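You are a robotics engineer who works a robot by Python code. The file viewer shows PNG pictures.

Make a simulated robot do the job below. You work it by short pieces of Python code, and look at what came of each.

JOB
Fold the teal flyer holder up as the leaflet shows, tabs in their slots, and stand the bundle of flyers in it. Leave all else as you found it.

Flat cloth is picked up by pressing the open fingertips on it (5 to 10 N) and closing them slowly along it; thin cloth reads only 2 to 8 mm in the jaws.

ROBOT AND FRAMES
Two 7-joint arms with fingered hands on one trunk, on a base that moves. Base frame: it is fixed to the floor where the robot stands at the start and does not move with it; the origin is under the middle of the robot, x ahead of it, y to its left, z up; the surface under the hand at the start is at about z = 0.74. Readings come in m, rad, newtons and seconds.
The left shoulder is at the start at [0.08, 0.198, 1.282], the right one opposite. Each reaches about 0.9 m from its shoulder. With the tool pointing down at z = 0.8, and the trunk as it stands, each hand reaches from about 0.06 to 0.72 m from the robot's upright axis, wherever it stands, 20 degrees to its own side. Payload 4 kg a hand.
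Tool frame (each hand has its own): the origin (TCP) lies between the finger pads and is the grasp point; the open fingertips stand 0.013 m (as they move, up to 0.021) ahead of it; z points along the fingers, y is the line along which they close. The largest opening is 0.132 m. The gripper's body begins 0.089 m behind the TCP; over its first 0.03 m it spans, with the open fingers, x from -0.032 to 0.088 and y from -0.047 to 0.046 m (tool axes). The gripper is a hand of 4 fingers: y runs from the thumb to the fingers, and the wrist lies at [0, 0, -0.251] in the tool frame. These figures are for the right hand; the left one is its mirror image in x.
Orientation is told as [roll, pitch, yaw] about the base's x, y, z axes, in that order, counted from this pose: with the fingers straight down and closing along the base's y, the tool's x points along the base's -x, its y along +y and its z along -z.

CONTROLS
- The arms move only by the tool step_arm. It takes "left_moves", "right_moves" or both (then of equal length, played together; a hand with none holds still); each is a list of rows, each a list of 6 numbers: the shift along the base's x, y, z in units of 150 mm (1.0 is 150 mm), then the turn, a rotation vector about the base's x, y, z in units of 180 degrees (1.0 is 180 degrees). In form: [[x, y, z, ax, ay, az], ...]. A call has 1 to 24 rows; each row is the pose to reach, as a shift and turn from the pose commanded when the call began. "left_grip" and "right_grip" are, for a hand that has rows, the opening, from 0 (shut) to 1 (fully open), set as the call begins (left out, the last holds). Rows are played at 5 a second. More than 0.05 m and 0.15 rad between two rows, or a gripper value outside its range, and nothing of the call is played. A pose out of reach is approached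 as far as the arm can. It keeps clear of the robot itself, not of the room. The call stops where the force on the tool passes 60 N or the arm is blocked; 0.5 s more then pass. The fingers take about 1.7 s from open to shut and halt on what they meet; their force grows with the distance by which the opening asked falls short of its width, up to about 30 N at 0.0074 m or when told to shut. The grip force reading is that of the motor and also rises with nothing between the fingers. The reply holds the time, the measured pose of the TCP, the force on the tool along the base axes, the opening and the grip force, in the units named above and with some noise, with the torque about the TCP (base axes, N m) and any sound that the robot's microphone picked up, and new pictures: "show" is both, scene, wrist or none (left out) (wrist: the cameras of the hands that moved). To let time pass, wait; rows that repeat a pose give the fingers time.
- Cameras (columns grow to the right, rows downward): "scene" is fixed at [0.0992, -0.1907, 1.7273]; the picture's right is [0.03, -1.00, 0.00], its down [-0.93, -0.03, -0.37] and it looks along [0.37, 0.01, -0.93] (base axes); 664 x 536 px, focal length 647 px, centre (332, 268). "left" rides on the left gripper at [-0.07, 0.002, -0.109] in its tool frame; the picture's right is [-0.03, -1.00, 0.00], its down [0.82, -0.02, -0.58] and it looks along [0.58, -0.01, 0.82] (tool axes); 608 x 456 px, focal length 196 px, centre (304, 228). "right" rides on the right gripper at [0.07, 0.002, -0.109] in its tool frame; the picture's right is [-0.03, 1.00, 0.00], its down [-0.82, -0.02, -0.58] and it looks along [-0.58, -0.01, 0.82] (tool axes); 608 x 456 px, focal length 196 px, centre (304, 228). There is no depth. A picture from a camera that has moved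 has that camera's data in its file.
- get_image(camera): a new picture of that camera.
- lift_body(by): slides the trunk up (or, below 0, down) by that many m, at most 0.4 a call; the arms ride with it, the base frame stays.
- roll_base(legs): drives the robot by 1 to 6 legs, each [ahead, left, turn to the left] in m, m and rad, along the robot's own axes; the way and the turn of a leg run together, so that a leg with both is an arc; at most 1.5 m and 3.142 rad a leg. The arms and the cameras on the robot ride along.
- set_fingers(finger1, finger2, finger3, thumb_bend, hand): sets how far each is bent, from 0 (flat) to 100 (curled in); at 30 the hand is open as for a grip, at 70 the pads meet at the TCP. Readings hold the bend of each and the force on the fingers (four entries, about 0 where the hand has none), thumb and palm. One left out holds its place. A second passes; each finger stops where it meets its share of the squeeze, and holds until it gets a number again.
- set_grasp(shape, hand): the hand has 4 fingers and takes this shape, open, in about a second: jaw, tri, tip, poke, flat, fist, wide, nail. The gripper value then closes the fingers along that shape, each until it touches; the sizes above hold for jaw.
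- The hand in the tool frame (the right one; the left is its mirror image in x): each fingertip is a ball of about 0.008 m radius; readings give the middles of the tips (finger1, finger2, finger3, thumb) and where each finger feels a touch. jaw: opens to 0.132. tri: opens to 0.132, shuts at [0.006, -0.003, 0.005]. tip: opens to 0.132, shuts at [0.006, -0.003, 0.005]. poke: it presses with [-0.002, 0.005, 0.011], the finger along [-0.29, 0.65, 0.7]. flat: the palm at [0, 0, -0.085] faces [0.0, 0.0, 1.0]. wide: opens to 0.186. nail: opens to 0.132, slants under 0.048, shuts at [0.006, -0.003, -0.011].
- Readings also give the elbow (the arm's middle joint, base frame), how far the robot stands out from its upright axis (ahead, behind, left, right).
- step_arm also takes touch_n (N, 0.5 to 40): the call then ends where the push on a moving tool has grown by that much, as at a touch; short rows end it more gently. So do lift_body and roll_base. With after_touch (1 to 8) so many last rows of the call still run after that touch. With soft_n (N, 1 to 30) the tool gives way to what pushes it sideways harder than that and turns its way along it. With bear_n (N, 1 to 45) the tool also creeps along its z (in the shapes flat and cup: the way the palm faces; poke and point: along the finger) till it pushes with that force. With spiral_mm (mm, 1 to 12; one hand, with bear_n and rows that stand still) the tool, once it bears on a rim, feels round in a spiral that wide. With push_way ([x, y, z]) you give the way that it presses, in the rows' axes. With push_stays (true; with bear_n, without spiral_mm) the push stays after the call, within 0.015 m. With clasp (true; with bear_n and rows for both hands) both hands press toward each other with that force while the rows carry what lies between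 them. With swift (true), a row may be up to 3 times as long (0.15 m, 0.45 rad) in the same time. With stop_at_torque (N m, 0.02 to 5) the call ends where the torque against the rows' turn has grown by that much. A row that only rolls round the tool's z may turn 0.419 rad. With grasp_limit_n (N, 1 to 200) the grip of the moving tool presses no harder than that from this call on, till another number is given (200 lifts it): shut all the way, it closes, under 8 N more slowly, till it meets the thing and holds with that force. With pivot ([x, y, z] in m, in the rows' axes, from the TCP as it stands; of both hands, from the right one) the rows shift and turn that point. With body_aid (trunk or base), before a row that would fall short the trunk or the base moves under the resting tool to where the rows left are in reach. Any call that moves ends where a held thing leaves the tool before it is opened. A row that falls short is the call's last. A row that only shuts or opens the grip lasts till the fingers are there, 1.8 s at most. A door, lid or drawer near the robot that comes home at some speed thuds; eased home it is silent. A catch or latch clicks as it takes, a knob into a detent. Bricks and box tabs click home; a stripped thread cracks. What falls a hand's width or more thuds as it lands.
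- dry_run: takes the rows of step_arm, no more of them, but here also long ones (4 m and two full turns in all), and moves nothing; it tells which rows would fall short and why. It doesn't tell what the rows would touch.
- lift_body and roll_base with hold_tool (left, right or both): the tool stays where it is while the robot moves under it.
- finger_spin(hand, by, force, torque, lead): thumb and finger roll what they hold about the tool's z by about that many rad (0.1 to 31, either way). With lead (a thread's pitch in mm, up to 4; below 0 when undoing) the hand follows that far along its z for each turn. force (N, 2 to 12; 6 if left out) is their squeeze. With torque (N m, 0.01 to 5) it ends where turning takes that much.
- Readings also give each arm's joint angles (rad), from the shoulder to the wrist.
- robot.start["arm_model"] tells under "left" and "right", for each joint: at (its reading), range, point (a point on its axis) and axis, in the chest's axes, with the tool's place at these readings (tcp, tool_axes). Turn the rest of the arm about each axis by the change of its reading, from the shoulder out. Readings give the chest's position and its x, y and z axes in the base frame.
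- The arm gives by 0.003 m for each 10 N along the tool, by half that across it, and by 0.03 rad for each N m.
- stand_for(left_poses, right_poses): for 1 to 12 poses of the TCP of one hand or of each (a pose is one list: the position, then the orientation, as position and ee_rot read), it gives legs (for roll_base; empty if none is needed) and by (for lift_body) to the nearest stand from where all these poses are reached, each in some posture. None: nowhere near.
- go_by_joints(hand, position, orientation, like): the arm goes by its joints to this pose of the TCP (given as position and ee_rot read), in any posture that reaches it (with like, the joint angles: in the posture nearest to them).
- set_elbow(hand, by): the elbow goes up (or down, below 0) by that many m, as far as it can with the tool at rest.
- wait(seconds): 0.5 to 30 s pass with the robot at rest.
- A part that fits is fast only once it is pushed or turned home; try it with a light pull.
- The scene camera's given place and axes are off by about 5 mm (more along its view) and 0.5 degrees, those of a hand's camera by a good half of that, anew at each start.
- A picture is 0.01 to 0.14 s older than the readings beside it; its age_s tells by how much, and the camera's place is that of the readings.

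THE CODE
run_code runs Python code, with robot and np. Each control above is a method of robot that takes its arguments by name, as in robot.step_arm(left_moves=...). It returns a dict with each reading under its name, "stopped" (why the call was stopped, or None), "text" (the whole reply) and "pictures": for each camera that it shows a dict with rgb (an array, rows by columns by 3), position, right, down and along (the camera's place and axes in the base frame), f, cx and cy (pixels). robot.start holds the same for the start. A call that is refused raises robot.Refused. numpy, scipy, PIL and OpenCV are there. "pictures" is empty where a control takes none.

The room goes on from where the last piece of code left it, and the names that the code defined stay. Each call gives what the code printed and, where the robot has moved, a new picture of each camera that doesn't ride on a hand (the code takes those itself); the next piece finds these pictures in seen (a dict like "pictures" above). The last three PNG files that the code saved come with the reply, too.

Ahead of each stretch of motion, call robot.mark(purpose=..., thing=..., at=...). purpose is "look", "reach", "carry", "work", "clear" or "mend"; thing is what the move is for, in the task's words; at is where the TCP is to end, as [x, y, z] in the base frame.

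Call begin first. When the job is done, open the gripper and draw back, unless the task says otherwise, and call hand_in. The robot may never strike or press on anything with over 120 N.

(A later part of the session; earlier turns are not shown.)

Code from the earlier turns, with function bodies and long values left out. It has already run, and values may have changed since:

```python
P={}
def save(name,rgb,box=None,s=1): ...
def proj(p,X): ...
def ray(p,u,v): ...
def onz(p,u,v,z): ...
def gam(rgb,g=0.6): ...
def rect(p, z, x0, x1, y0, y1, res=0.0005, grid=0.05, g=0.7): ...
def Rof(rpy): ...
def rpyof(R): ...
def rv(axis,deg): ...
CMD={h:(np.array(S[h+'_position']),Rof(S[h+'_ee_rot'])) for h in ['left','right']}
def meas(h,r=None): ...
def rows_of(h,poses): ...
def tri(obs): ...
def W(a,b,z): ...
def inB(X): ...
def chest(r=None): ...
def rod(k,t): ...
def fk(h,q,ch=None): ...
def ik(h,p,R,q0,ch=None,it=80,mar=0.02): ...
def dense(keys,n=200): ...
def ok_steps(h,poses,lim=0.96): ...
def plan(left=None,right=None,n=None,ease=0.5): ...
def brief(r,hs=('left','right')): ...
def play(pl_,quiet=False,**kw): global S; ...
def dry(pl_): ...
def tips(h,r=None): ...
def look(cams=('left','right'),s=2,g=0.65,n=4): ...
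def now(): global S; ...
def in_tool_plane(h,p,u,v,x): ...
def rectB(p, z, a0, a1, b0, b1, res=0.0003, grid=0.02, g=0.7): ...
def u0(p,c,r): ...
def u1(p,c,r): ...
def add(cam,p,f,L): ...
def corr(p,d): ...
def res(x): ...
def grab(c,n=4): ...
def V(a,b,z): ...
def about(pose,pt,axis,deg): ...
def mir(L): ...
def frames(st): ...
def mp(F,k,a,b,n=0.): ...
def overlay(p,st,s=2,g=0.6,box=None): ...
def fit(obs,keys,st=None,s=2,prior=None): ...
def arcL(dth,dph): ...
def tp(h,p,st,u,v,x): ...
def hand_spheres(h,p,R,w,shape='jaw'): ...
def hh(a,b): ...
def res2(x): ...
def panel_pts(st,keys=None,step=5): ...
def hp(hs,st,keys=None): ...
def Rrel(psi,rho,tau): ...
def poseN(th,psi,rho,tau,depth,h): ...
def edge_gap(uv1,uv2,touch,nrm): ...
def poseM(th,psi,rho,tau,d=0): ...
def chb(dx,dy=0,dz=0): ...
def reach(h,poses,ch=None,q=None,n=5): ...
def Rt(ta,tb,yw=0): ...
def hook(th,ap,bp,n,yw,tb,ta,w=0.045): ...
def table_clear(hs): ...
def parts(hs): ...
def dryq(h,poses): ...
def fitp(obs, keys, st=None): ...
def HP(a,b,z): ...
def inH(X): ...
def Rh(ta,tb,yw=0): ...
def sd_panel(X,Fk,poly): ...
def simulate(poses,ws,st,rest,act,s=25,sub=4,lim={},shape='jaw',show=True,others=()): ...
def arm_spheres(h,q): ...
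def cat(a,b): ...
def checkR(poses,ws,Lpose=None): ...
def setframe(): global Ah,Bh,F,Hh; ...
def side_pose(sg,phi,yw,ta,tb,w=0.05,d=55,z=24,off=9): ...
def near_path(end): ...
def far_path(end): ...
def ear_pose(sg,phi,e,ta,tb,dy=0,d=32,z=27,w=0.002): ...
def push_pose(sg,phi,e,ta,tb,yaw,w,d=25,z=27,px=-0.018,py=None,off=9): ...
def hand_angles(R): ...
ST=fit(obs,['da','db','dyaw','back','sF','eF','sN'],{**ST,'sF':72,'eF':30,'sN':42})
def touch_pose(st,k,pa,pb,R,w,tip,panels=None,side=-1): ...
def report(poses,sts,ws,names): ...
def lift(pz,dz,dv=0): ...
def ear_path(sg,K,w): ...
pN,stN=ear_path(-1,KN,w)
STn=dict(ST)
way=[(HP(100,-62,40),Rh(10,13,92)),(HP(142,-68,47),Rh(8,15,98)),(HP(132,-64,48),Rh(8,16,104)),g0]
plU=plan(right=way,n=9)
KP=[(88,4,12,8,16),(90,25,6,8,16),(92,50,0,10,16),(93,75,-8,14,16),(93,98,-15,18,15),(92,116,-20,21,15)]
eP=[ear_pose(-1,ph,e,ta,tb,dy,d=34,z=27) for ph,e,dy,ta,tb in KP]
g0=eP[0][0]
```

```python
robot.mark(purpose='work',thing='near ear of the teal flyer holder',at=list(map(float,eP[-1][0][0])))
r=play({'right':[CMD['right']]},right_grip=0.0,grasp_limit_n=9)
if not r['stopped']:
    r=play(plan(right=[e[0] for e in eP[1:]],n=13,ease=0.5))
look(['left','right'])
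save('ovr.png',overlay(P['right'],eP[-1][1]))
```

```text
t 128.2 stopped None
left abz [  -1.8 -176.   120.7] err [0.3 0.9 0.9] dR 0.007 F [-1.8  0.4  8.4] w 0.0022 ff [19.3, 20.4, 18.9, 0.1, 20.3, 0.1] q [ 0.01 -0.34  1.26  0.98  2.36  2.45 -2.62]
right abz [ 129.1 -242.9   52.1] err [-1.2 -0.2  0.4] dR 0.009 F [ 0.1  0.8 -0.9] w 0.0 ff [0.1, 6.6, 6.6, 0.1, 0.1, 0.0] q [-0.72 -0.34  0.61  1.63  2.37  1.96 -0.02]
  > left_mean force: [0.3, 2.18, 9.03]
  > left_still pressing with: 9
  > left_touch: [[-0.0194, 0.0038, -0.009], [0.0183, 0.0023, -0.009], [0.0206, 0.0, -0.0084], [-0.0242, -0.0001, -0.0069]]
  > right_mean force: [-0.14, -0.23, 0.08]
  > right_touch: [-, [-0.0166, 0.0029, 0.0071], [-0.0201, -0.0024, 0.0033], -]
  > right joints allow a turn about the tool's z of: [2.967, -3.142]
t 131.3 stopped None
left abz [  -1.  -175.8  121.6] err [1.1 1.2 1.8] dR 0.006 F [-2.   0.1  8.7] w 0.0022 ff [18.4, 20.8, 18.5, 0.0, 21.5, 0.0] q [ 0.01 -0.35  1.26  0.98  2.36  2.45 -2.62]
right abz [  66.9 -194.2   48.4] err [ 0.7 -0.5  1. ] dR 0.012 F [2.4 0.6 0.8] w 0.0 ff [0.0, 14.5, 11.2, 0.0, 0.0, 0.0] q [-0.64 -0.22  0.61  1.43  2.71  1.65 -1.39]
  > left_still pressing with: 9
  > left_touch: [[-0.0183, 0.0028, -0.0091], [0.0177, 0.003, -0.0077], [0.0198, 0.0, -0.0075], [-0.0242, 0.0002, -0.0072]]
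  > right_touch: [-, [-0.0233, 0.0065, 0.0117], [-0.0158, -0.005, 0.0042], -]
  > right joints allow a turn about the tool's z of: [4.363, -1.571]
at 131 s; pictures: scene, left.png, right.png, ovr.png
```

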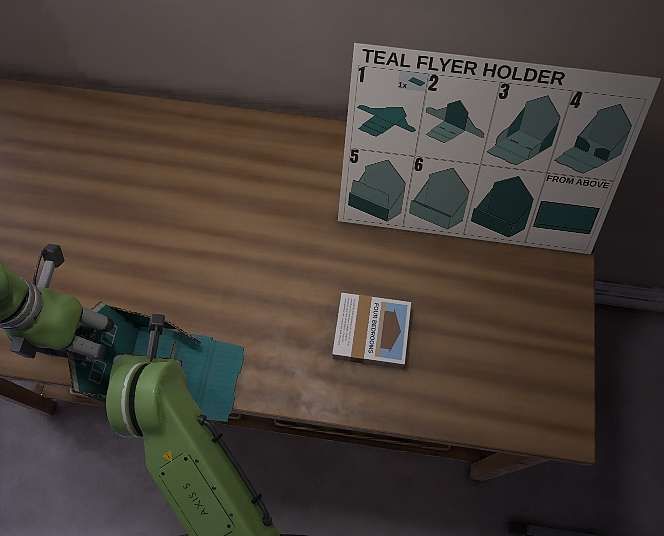

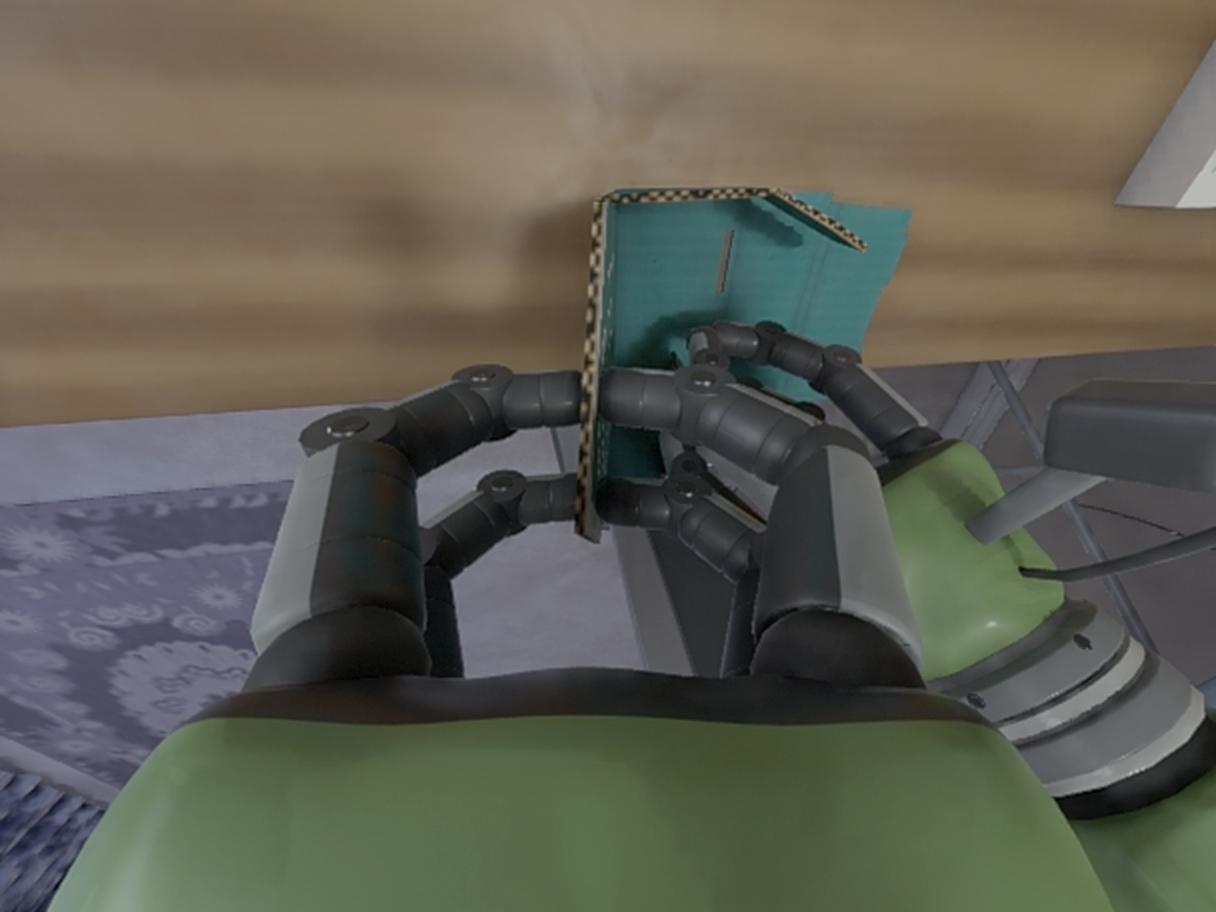

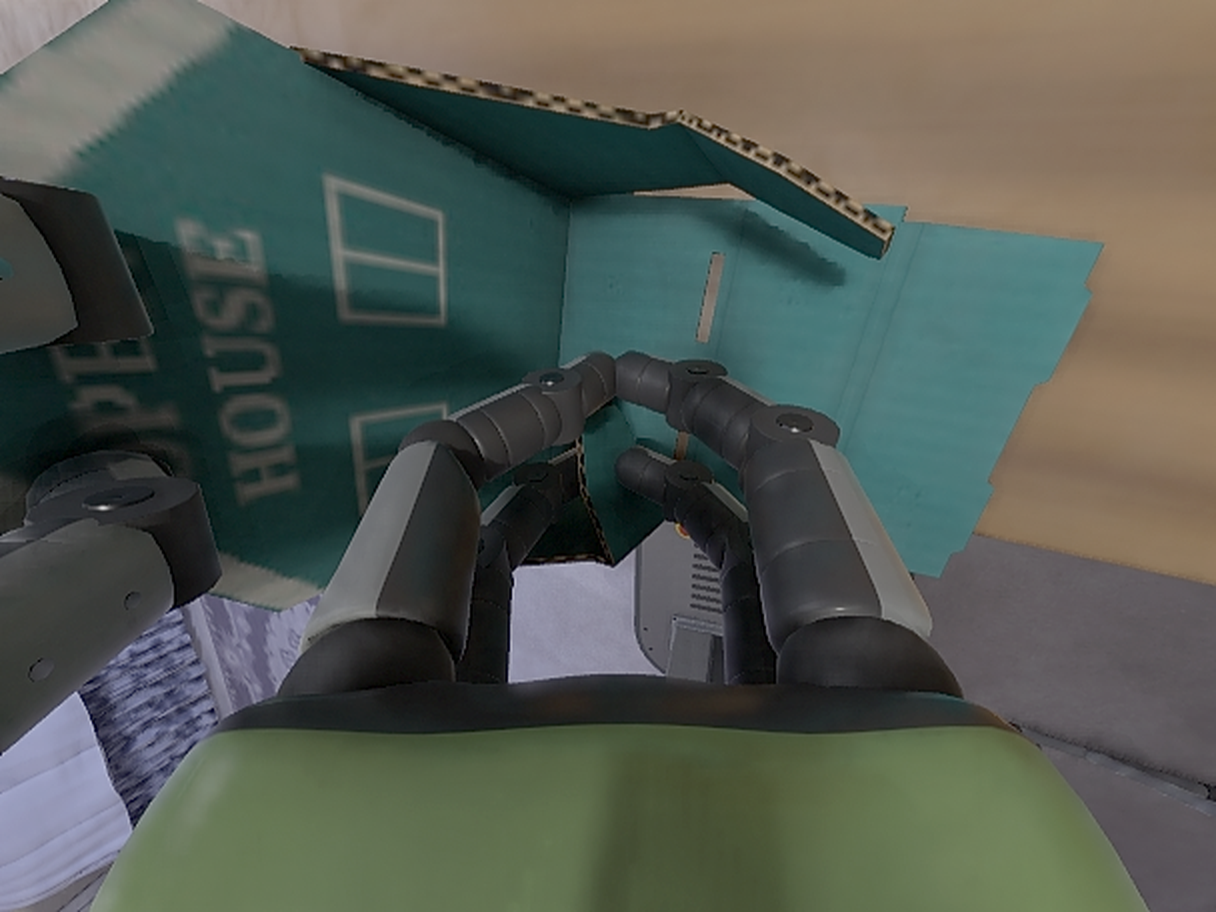

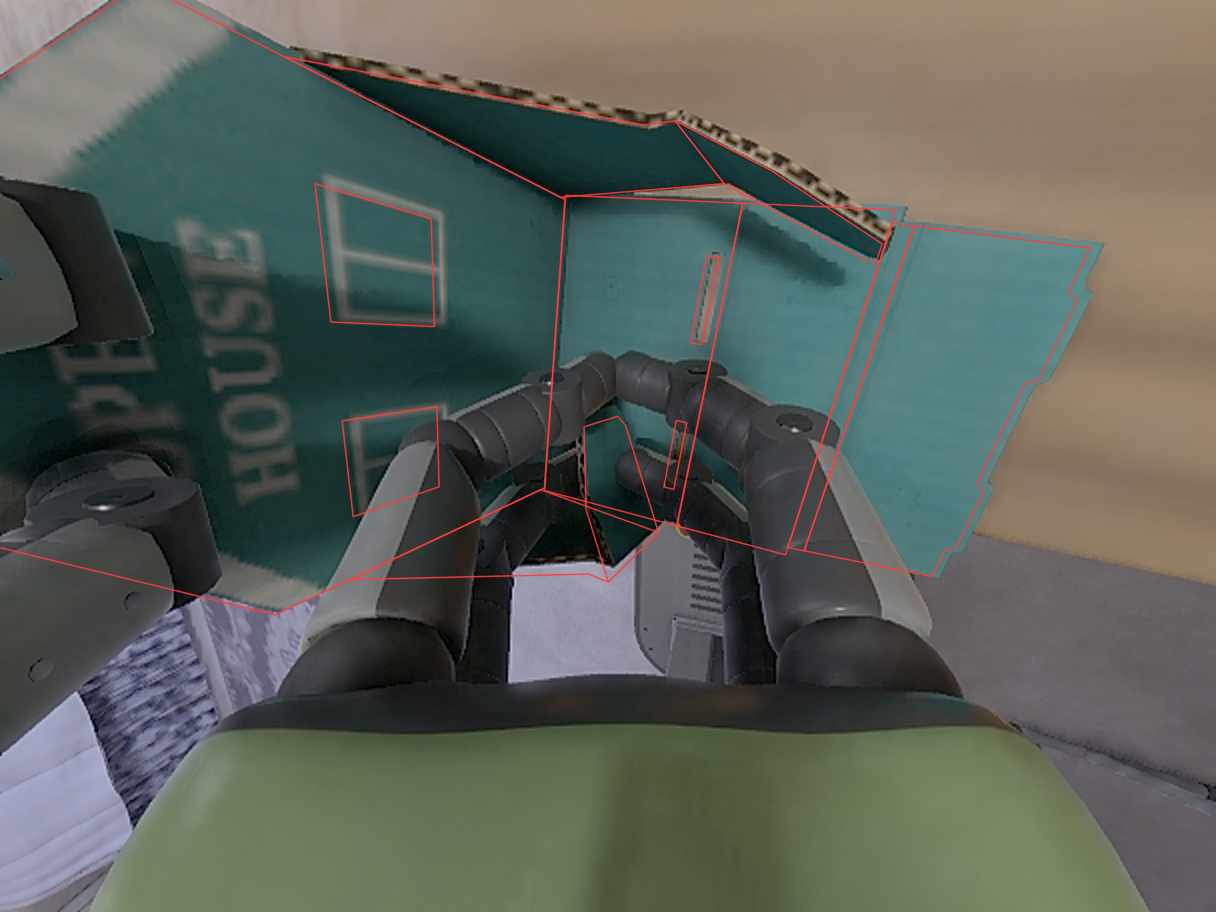

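```python
ST.update(eN=57.,da=24.3,back=77.); setframe(); STn=dict(ST)
w=0.046
KN=[(88,57,8,14,96,37,26,0),(99,72,8,14,94,37,27,0),(101,94,10,13,92,37,28,0),(95,120,11,12,90,37,29,0),(88,148,12,12,90,36,28,0.028),(88,167,12,12,90,35,27,0.012)]
pN,stN=ear_path(-1,KN,w); wsN=[k[7] or w for k in KN]
report(pN,stN,wsN,['sN','eN','back','sF','eF','floor','front']); checkR(pN,wsN)
nE=-frames(stN[0])['eN'][0][:,2]
way=[(HP(64,-16,56),Rh(17,15,172)),(HP(84,-30,84),Rh(13,15,146)),(HP(106,-58,92),Rh(10,14,120)),lift(pN[0],0.03,nE*0.011),lift(pN[0],0.001,nE*0.008)]
plU=plan(right=way,n=13); print(len(plU['right']))
wsU=[min(0.046,0.002+0.008*i) for i in range(20)]
report(plU['right'],[STn]*20,wsU,['sN','eN','eF']); checkR(plU['right'],wsU)
```

```text
[106.5 -70.6  42.3] {'eN': (0, 25, -37, -171)} low 18
[ 91.  -48.8  40. ] {'sN': (19, 13), 'eN': (0, 27, -27, -167), 'front': (18, 41)} low 15
[ 74.  -44.3  37.2] {'sN': (12, 13), 'eN': (0, 27, -28, -167), 'floor': (20, 13), 'front': (14, 41)} low 13
[ 61.  -54.4  35.8] {'sN': (14, 13), 'eN': (0, 27, -29, -167), 'floor': (19, 41), 'front': (18, 41)} low 11
[ 51.1 -61.5  33.9] {'sN': (7, 41), 'eN': (0, 27, -28, -166), 'floor': (17, 41), 'front': (17, 41)} low 11
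[ 45.2 -63.5  33.1] {'sN': (1, 41, -7, -129), 'eN': (0, 27, -27, -165), 'floor': (14, 41), 'front': (16, 41)} low 12
(clear,q5,q7,err) [(72, 2.41, 0.1, 0), (58, 2.42, 0.1, 0), (45, 2.48, 0.2, 0), (40, 2.5, 0.3, 0), (37, 2.51, 0.3, 0), (33, 2.51, 0.3, 0)]
15
[ 48.6 -15.5  48.9] {'sN': (14, 21), 'eN': (-9, 9, -30, -167)} low 27
[ 55.8 -15.3  51.5] {'sN': (17, 22), 'eN': (-10, 10, -28, -168)} low 29
[ 62.9 -15.9  55.3] {'eN': (-9, 12, -25, -167)} low 32
[ 69.  -17.5  61.4] {'eN': (-6, 13, -26, -167)} low 37
[ 74.6 -21.1  70.8] {'eN': (5, 13)} low 45
[ 80.1 -26.3  80.1] {'eN': (16, 13)} low 54
[ 86.4 -32.3  85.3] {} low 59
[ 93.9 -40.9  88.8] {} low 64
[101.1 -50.5  91.2] {} low 67
[106.3 -58.6  92. ] {} low 68
[110.2 -66.   90.3] {} low 66
[113.3 -72.5  85.9] {} low 61
[115.  -76.2  79.5] {} low 55
[115.1 -76.8  69.9] {'eN': (18, 27)} low 45
[112.9 -75.2  44.8] {'eN': (8, 25)} low 20
(clear,q5,q7,err) [(19, 2.69, -1.3, 0), (24, 2.67, -1.3, 0), (29, 2.63, -1.2, 0), (29, 2.59, -1.1, 0), (25, 2.55, -1.0, 0), (24, 2.5, -0.9, 0), (28, 2.46, -0.8, 0), (36, 2.42, -0.7, 0), (46, 2.39, -0.5, 0), (54, 2.36, -0.4, 0), (62, 2.34, -0.3, 0), (70, 2.33, -0.2, 0), (77, 2.33, -0.0, 0), (77, 2.34, 0.0, 0), (76, 2.4, 0.1, 0)]
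at 131 s; pictures: none, as the robot has not moved
```

```python
robot.mark(purpose='reach',thing='near ear of the teal flyer holder',at=list(map(float,way[-1][0])))
r=play(plU,right_grip=w/0.132)
look(['left','right'])
save('ovr.png',overlay(P['right'],STn))
```

```text
t 134.7 stopped None
left abz [  -2.3 -175.4  121.3] err [-0.3  1.6  1.5] dR 0.011 F [-1.6 -0.2  8.8] w 0.0023 ff [18.6, 21.9, 18.8, 0.0, 21.8, 0.1] q [ 0.01 -0.34  1.26  0.98  2.36  2.46 -2.62]
right abz [ 132.5 -256.    43.8] err [-1.7 -0.5 -1. ] dR 0.009 F [ 0.1 -0.2  0.2] w 0.0457 ff [0.0, 0.0, 0.1, 0.0, 0.0, 0.0] q [-0.73 -0.35  0.57  1.66  2.38  1.99  0.11]
  > left_still pressing with: 9
  > left_touch: [[-0.0182, 0.0021, -0.0091], [0.0187, 0.0031, -0.0084], [0.0181, 0.0006, -0.0079], [-0.012, 0.0001, -0.0067]]
  > right joints allow a turn about the tool's z of: [2.967, -3.142]
at 135 s; pictures: scene, left.png, right.png, ovr.png
```

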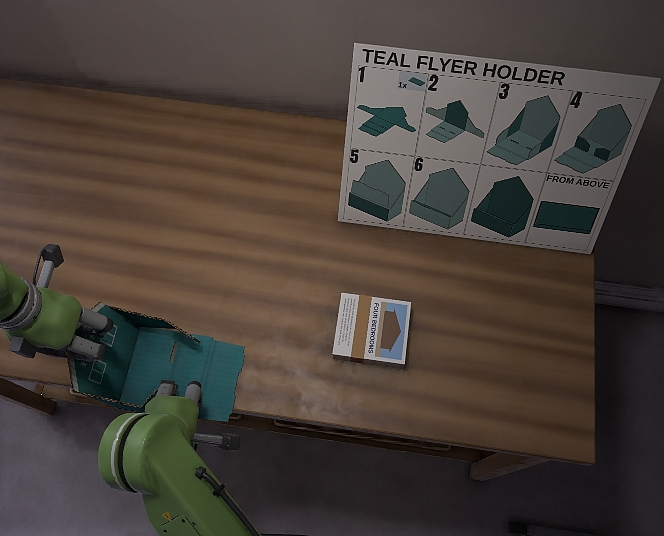

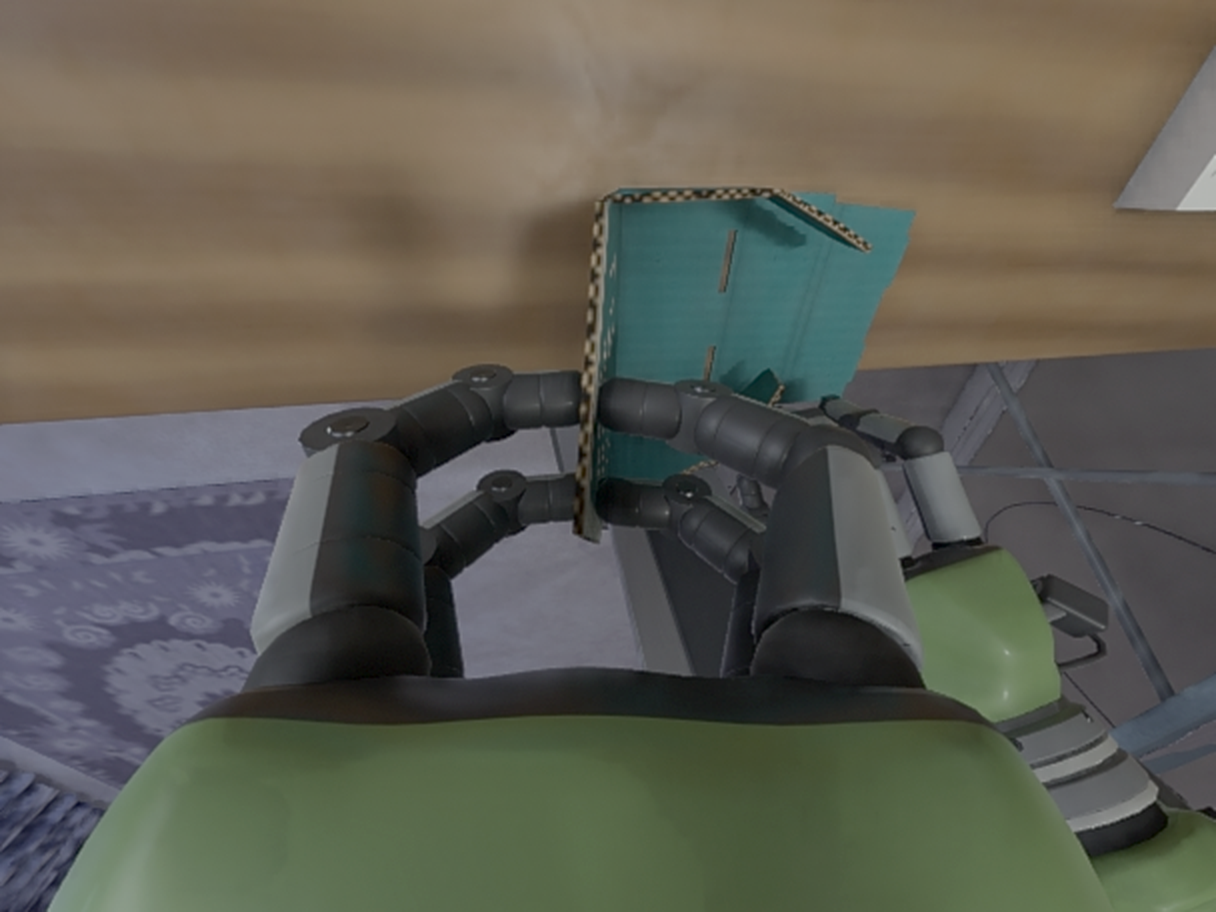

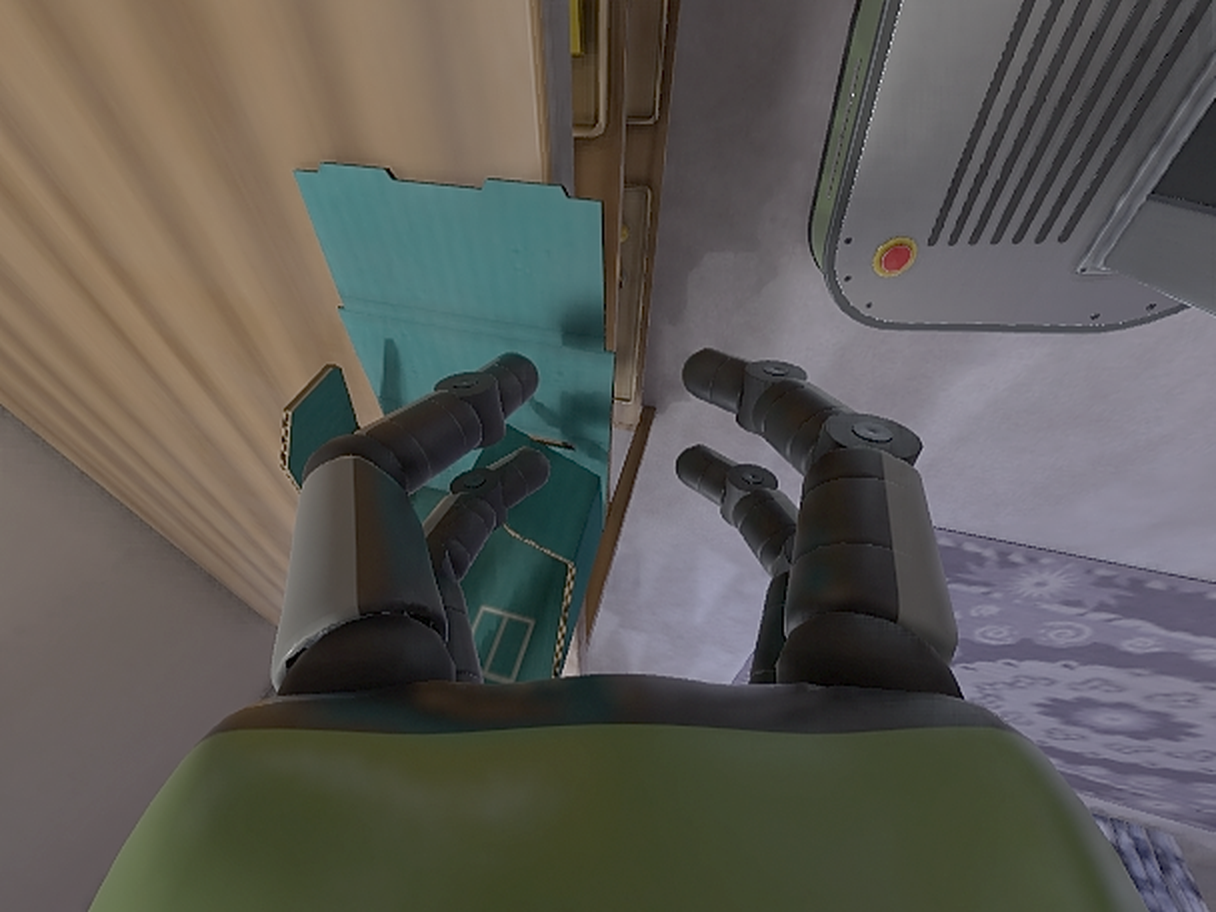

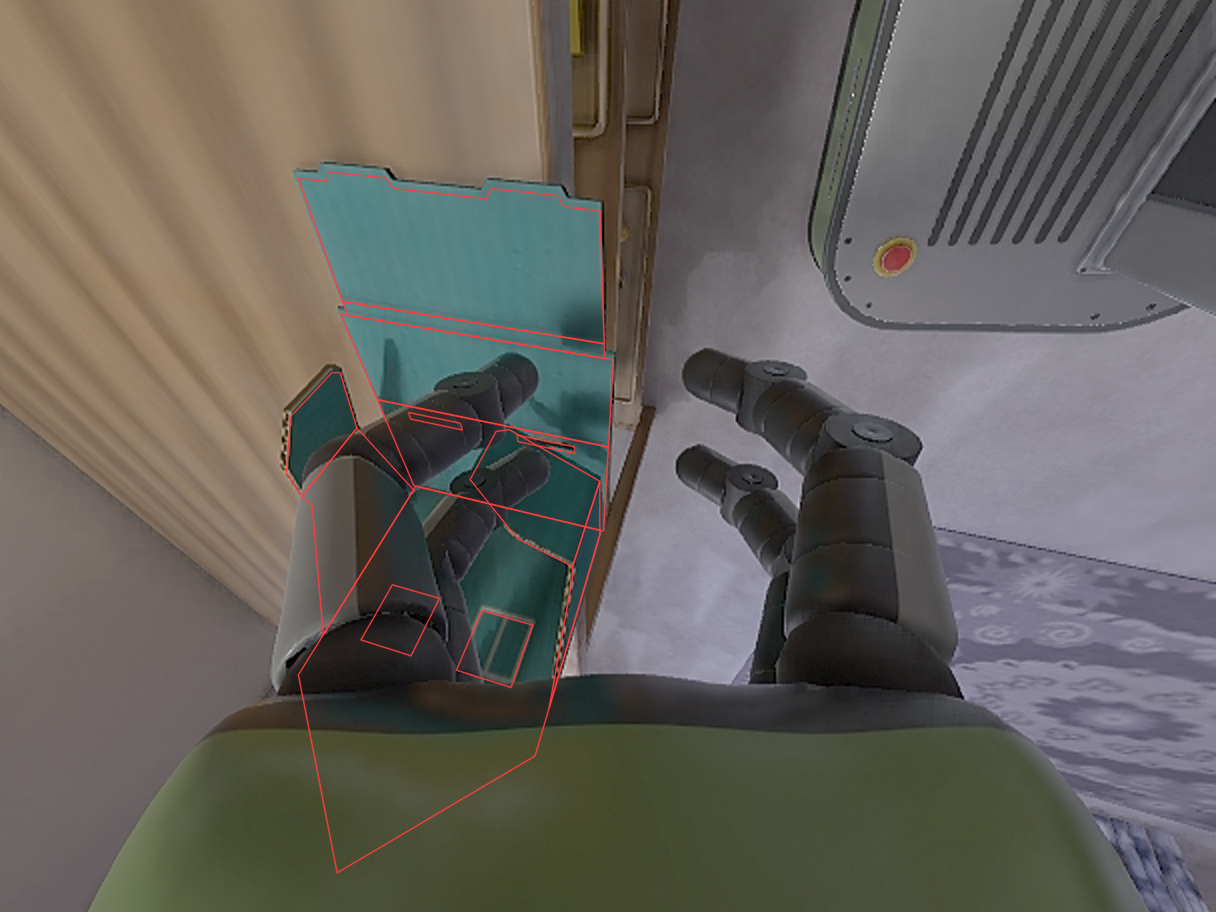

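```python
ST.update(da=25.3,back=76.6); setframe()
KN=[(88,57,8,14,96,38,26,0),(100,71,8,14,94,38,27,0),(103,93,10,13,92,38,28,0),(96,120,11,12,90,38,29,0),(88,148,12,12,90,37,28,0.028),(88,167,12,12,90,36,27,0.012)]
pN,stN=ear_path(-1,KN,w)
robot.mark(purpose='work',thing='near ear of the teal flyer holder',at=list(map(float,pN[-1][0])))
r=play(plan(right=pN[:4],n=8,ease=0.5))
look(['left','right'])
save('ovr.png',overlay(P['right'],stN[3]))
```

```text
t 136.8 stopped None
left abz [  -2.3 -175.5  121.3] err [-0.2  1.5  1.5] dR 0.005 F [-3.1  0.5  9.3] w 0.0019 ff [19.2, 20.5, 19.2, 0.0, 19.9, 0.1] q [ 0.01 -0.34  1.26  0.98  2.36  2.46 -2.62]
right abz [  83.  -231.8   35.9] err [ 0.3 -0.8  0.1] dR 0.010 F [ 0.7  0.2 -1.1] w 0.0465 ff [0.0, 0.1, 0.9, 0.0, 0.0, 0.1] q [-0.73 -0.16  0.5   1.51  2.48  1.92  0.27]
  > left_still pressing with: 9
  > left_touch: [[-0.0196, 0.0025, -0.0094], [0.0177, 0.0033, -0.0091], [0.0193, -0.0008, -0.0077], [-0.022, 0.0004, -0.0069]]
  > right_touch: [-, -, [-0.0229, -0.0261, 0.0065], -]
  > right joints allow a turn about the tool's z of: [2.793, -3.316]
at 137 s; pictures: scene, left.png, right.png, ovr.png
```

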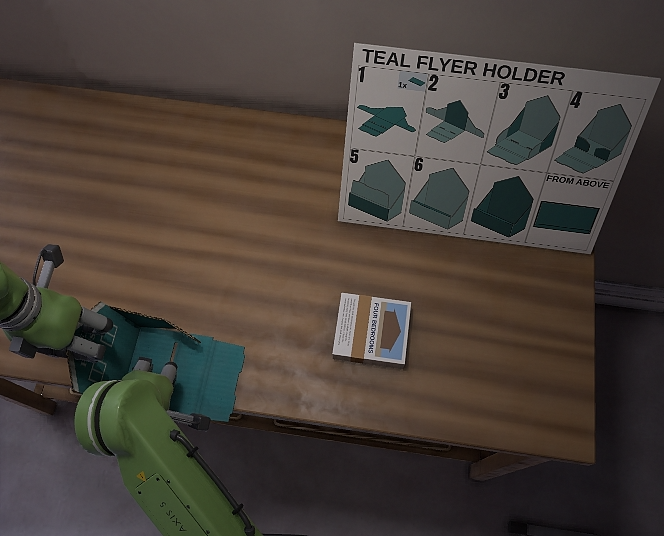

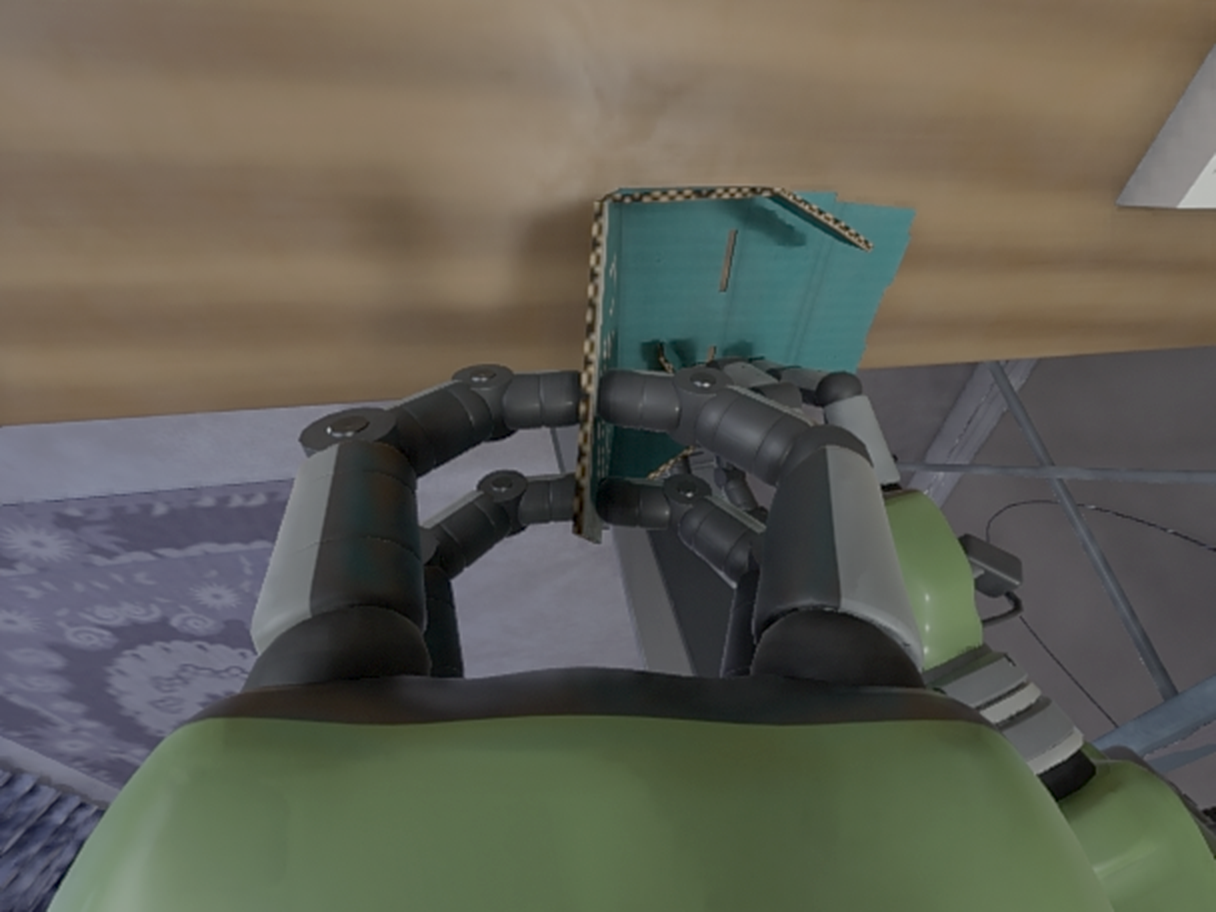

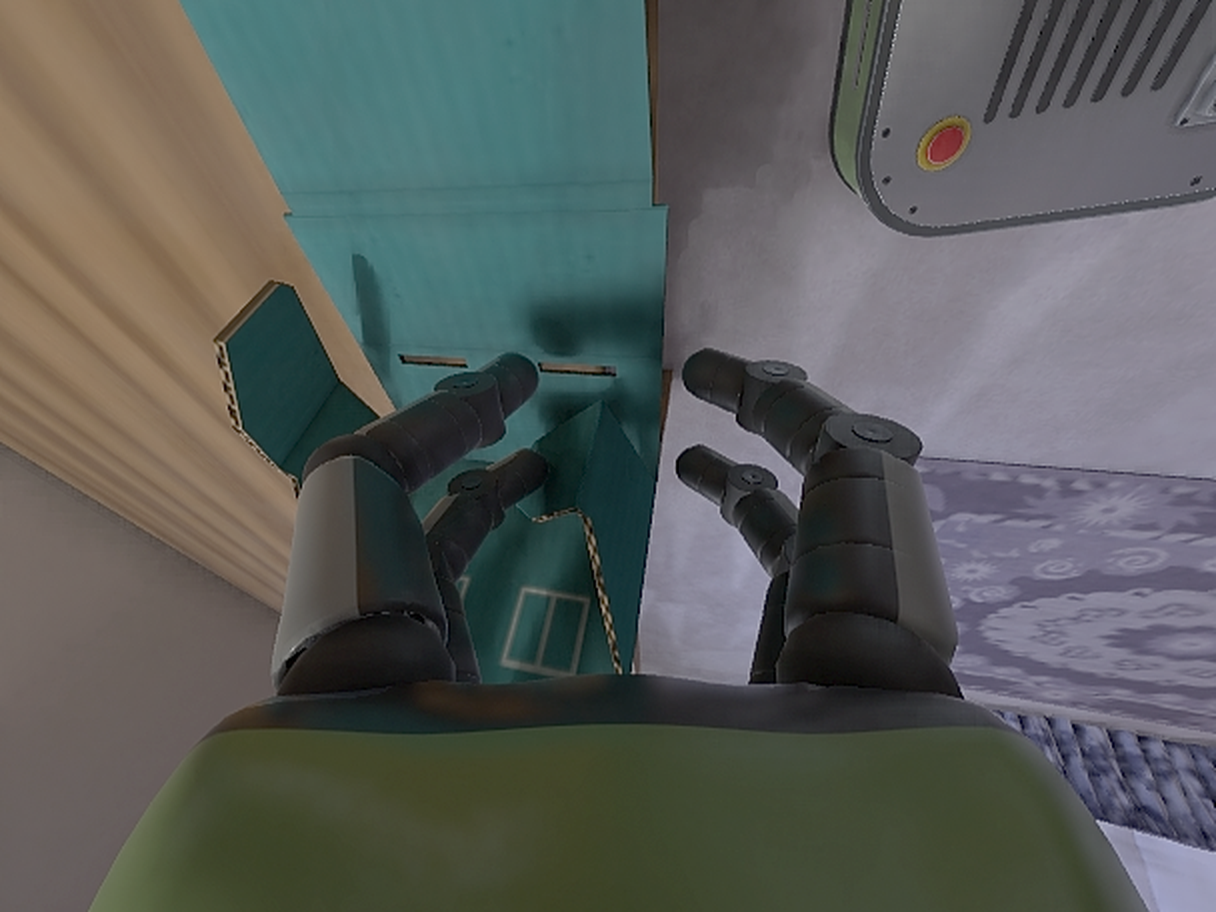

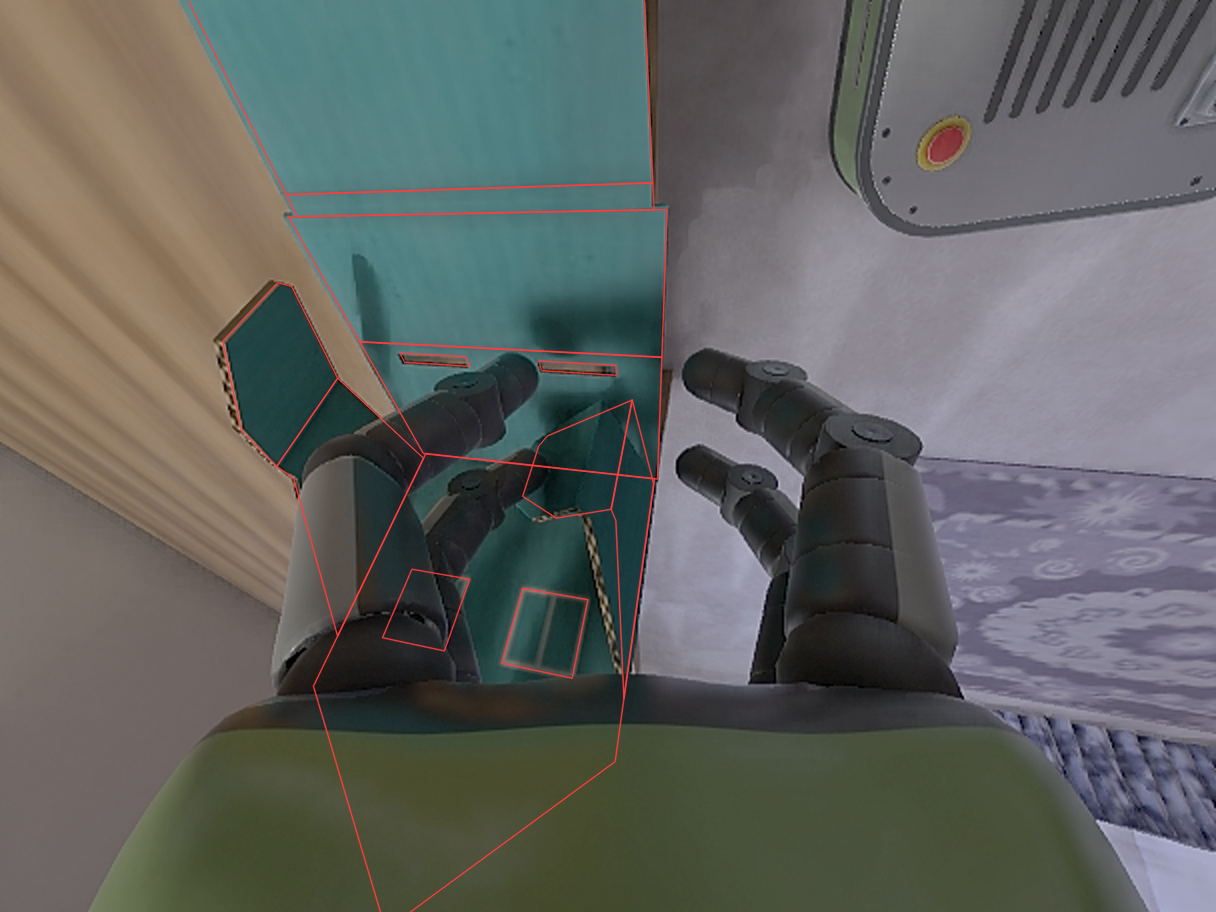

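```python
K2=[(94,140,12,12,90,33,28,0.034),(89,158,12,12,90,33,28,0.018),(88,168,12,12,90,33,27,0.010)]
p2,st2=ear_path(-1,K2,w); print([inH(p[0]) for p in p2])
pl=plan(right=p2,n=5,ease=0.2); pl['right']+= [pl['right'][-1]]*1
r=play(pl,right_grip=0.006/0.132,grasp_limit_n=8)
look(['left','right'])
save('ovr.png',overlay(P['right'],st2[-1]))
```

```text
[array([ 53.9, -58.4,  34.3]), array([ 49.1, -61.8,  34.7]), array([ 46.5, -63.5,  33.8])]
t 138.5 stopped None
left abz [  -2.1 -175.5  121.3] err [-0.   1.5  1.5] dR 0.005 F [-1.4 -0.   7.8] w 0.0019 ff [19.1, 20.5, 19.3, 0.1, 20.2, 0.0] q [ 0.01 -0.34  1.25  0.98  2.36  2.45 -2.62]
right abz [  69.9 -242.8   34.6] err [ 0.6 -1.5  0.8] dR 0.005 F [ 1.6 -2.1  1.2] w 0.0119 ff [2.4, 4.1, 1.4, 0.0, 3.8, 0.1] q [-0.77 -0.16  0.49  1.51  2.49  1.89  0.32]
  > left_still pressing with: 9
  > left_touch: [[-0.0188, 0.0027, -0.0094], [0.018, 0.0028, -0.009], [0.0201, -0.0008, -0.0083], [-0.0219, 0.0004, -0.0076]]
  > right_touch: [[0.0165, -0.0009, 0.0041], [-0.0196, 0.001, 0.004], [-0.0195, -0.0069, 0.0003], [0.0141, -0.0034, 0.0045]]
  > right joints allow a turn about the tool's z of: [2.618, -3.316]
at 138 s; pictures: scene, left.png, right.png, ovr.png
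```

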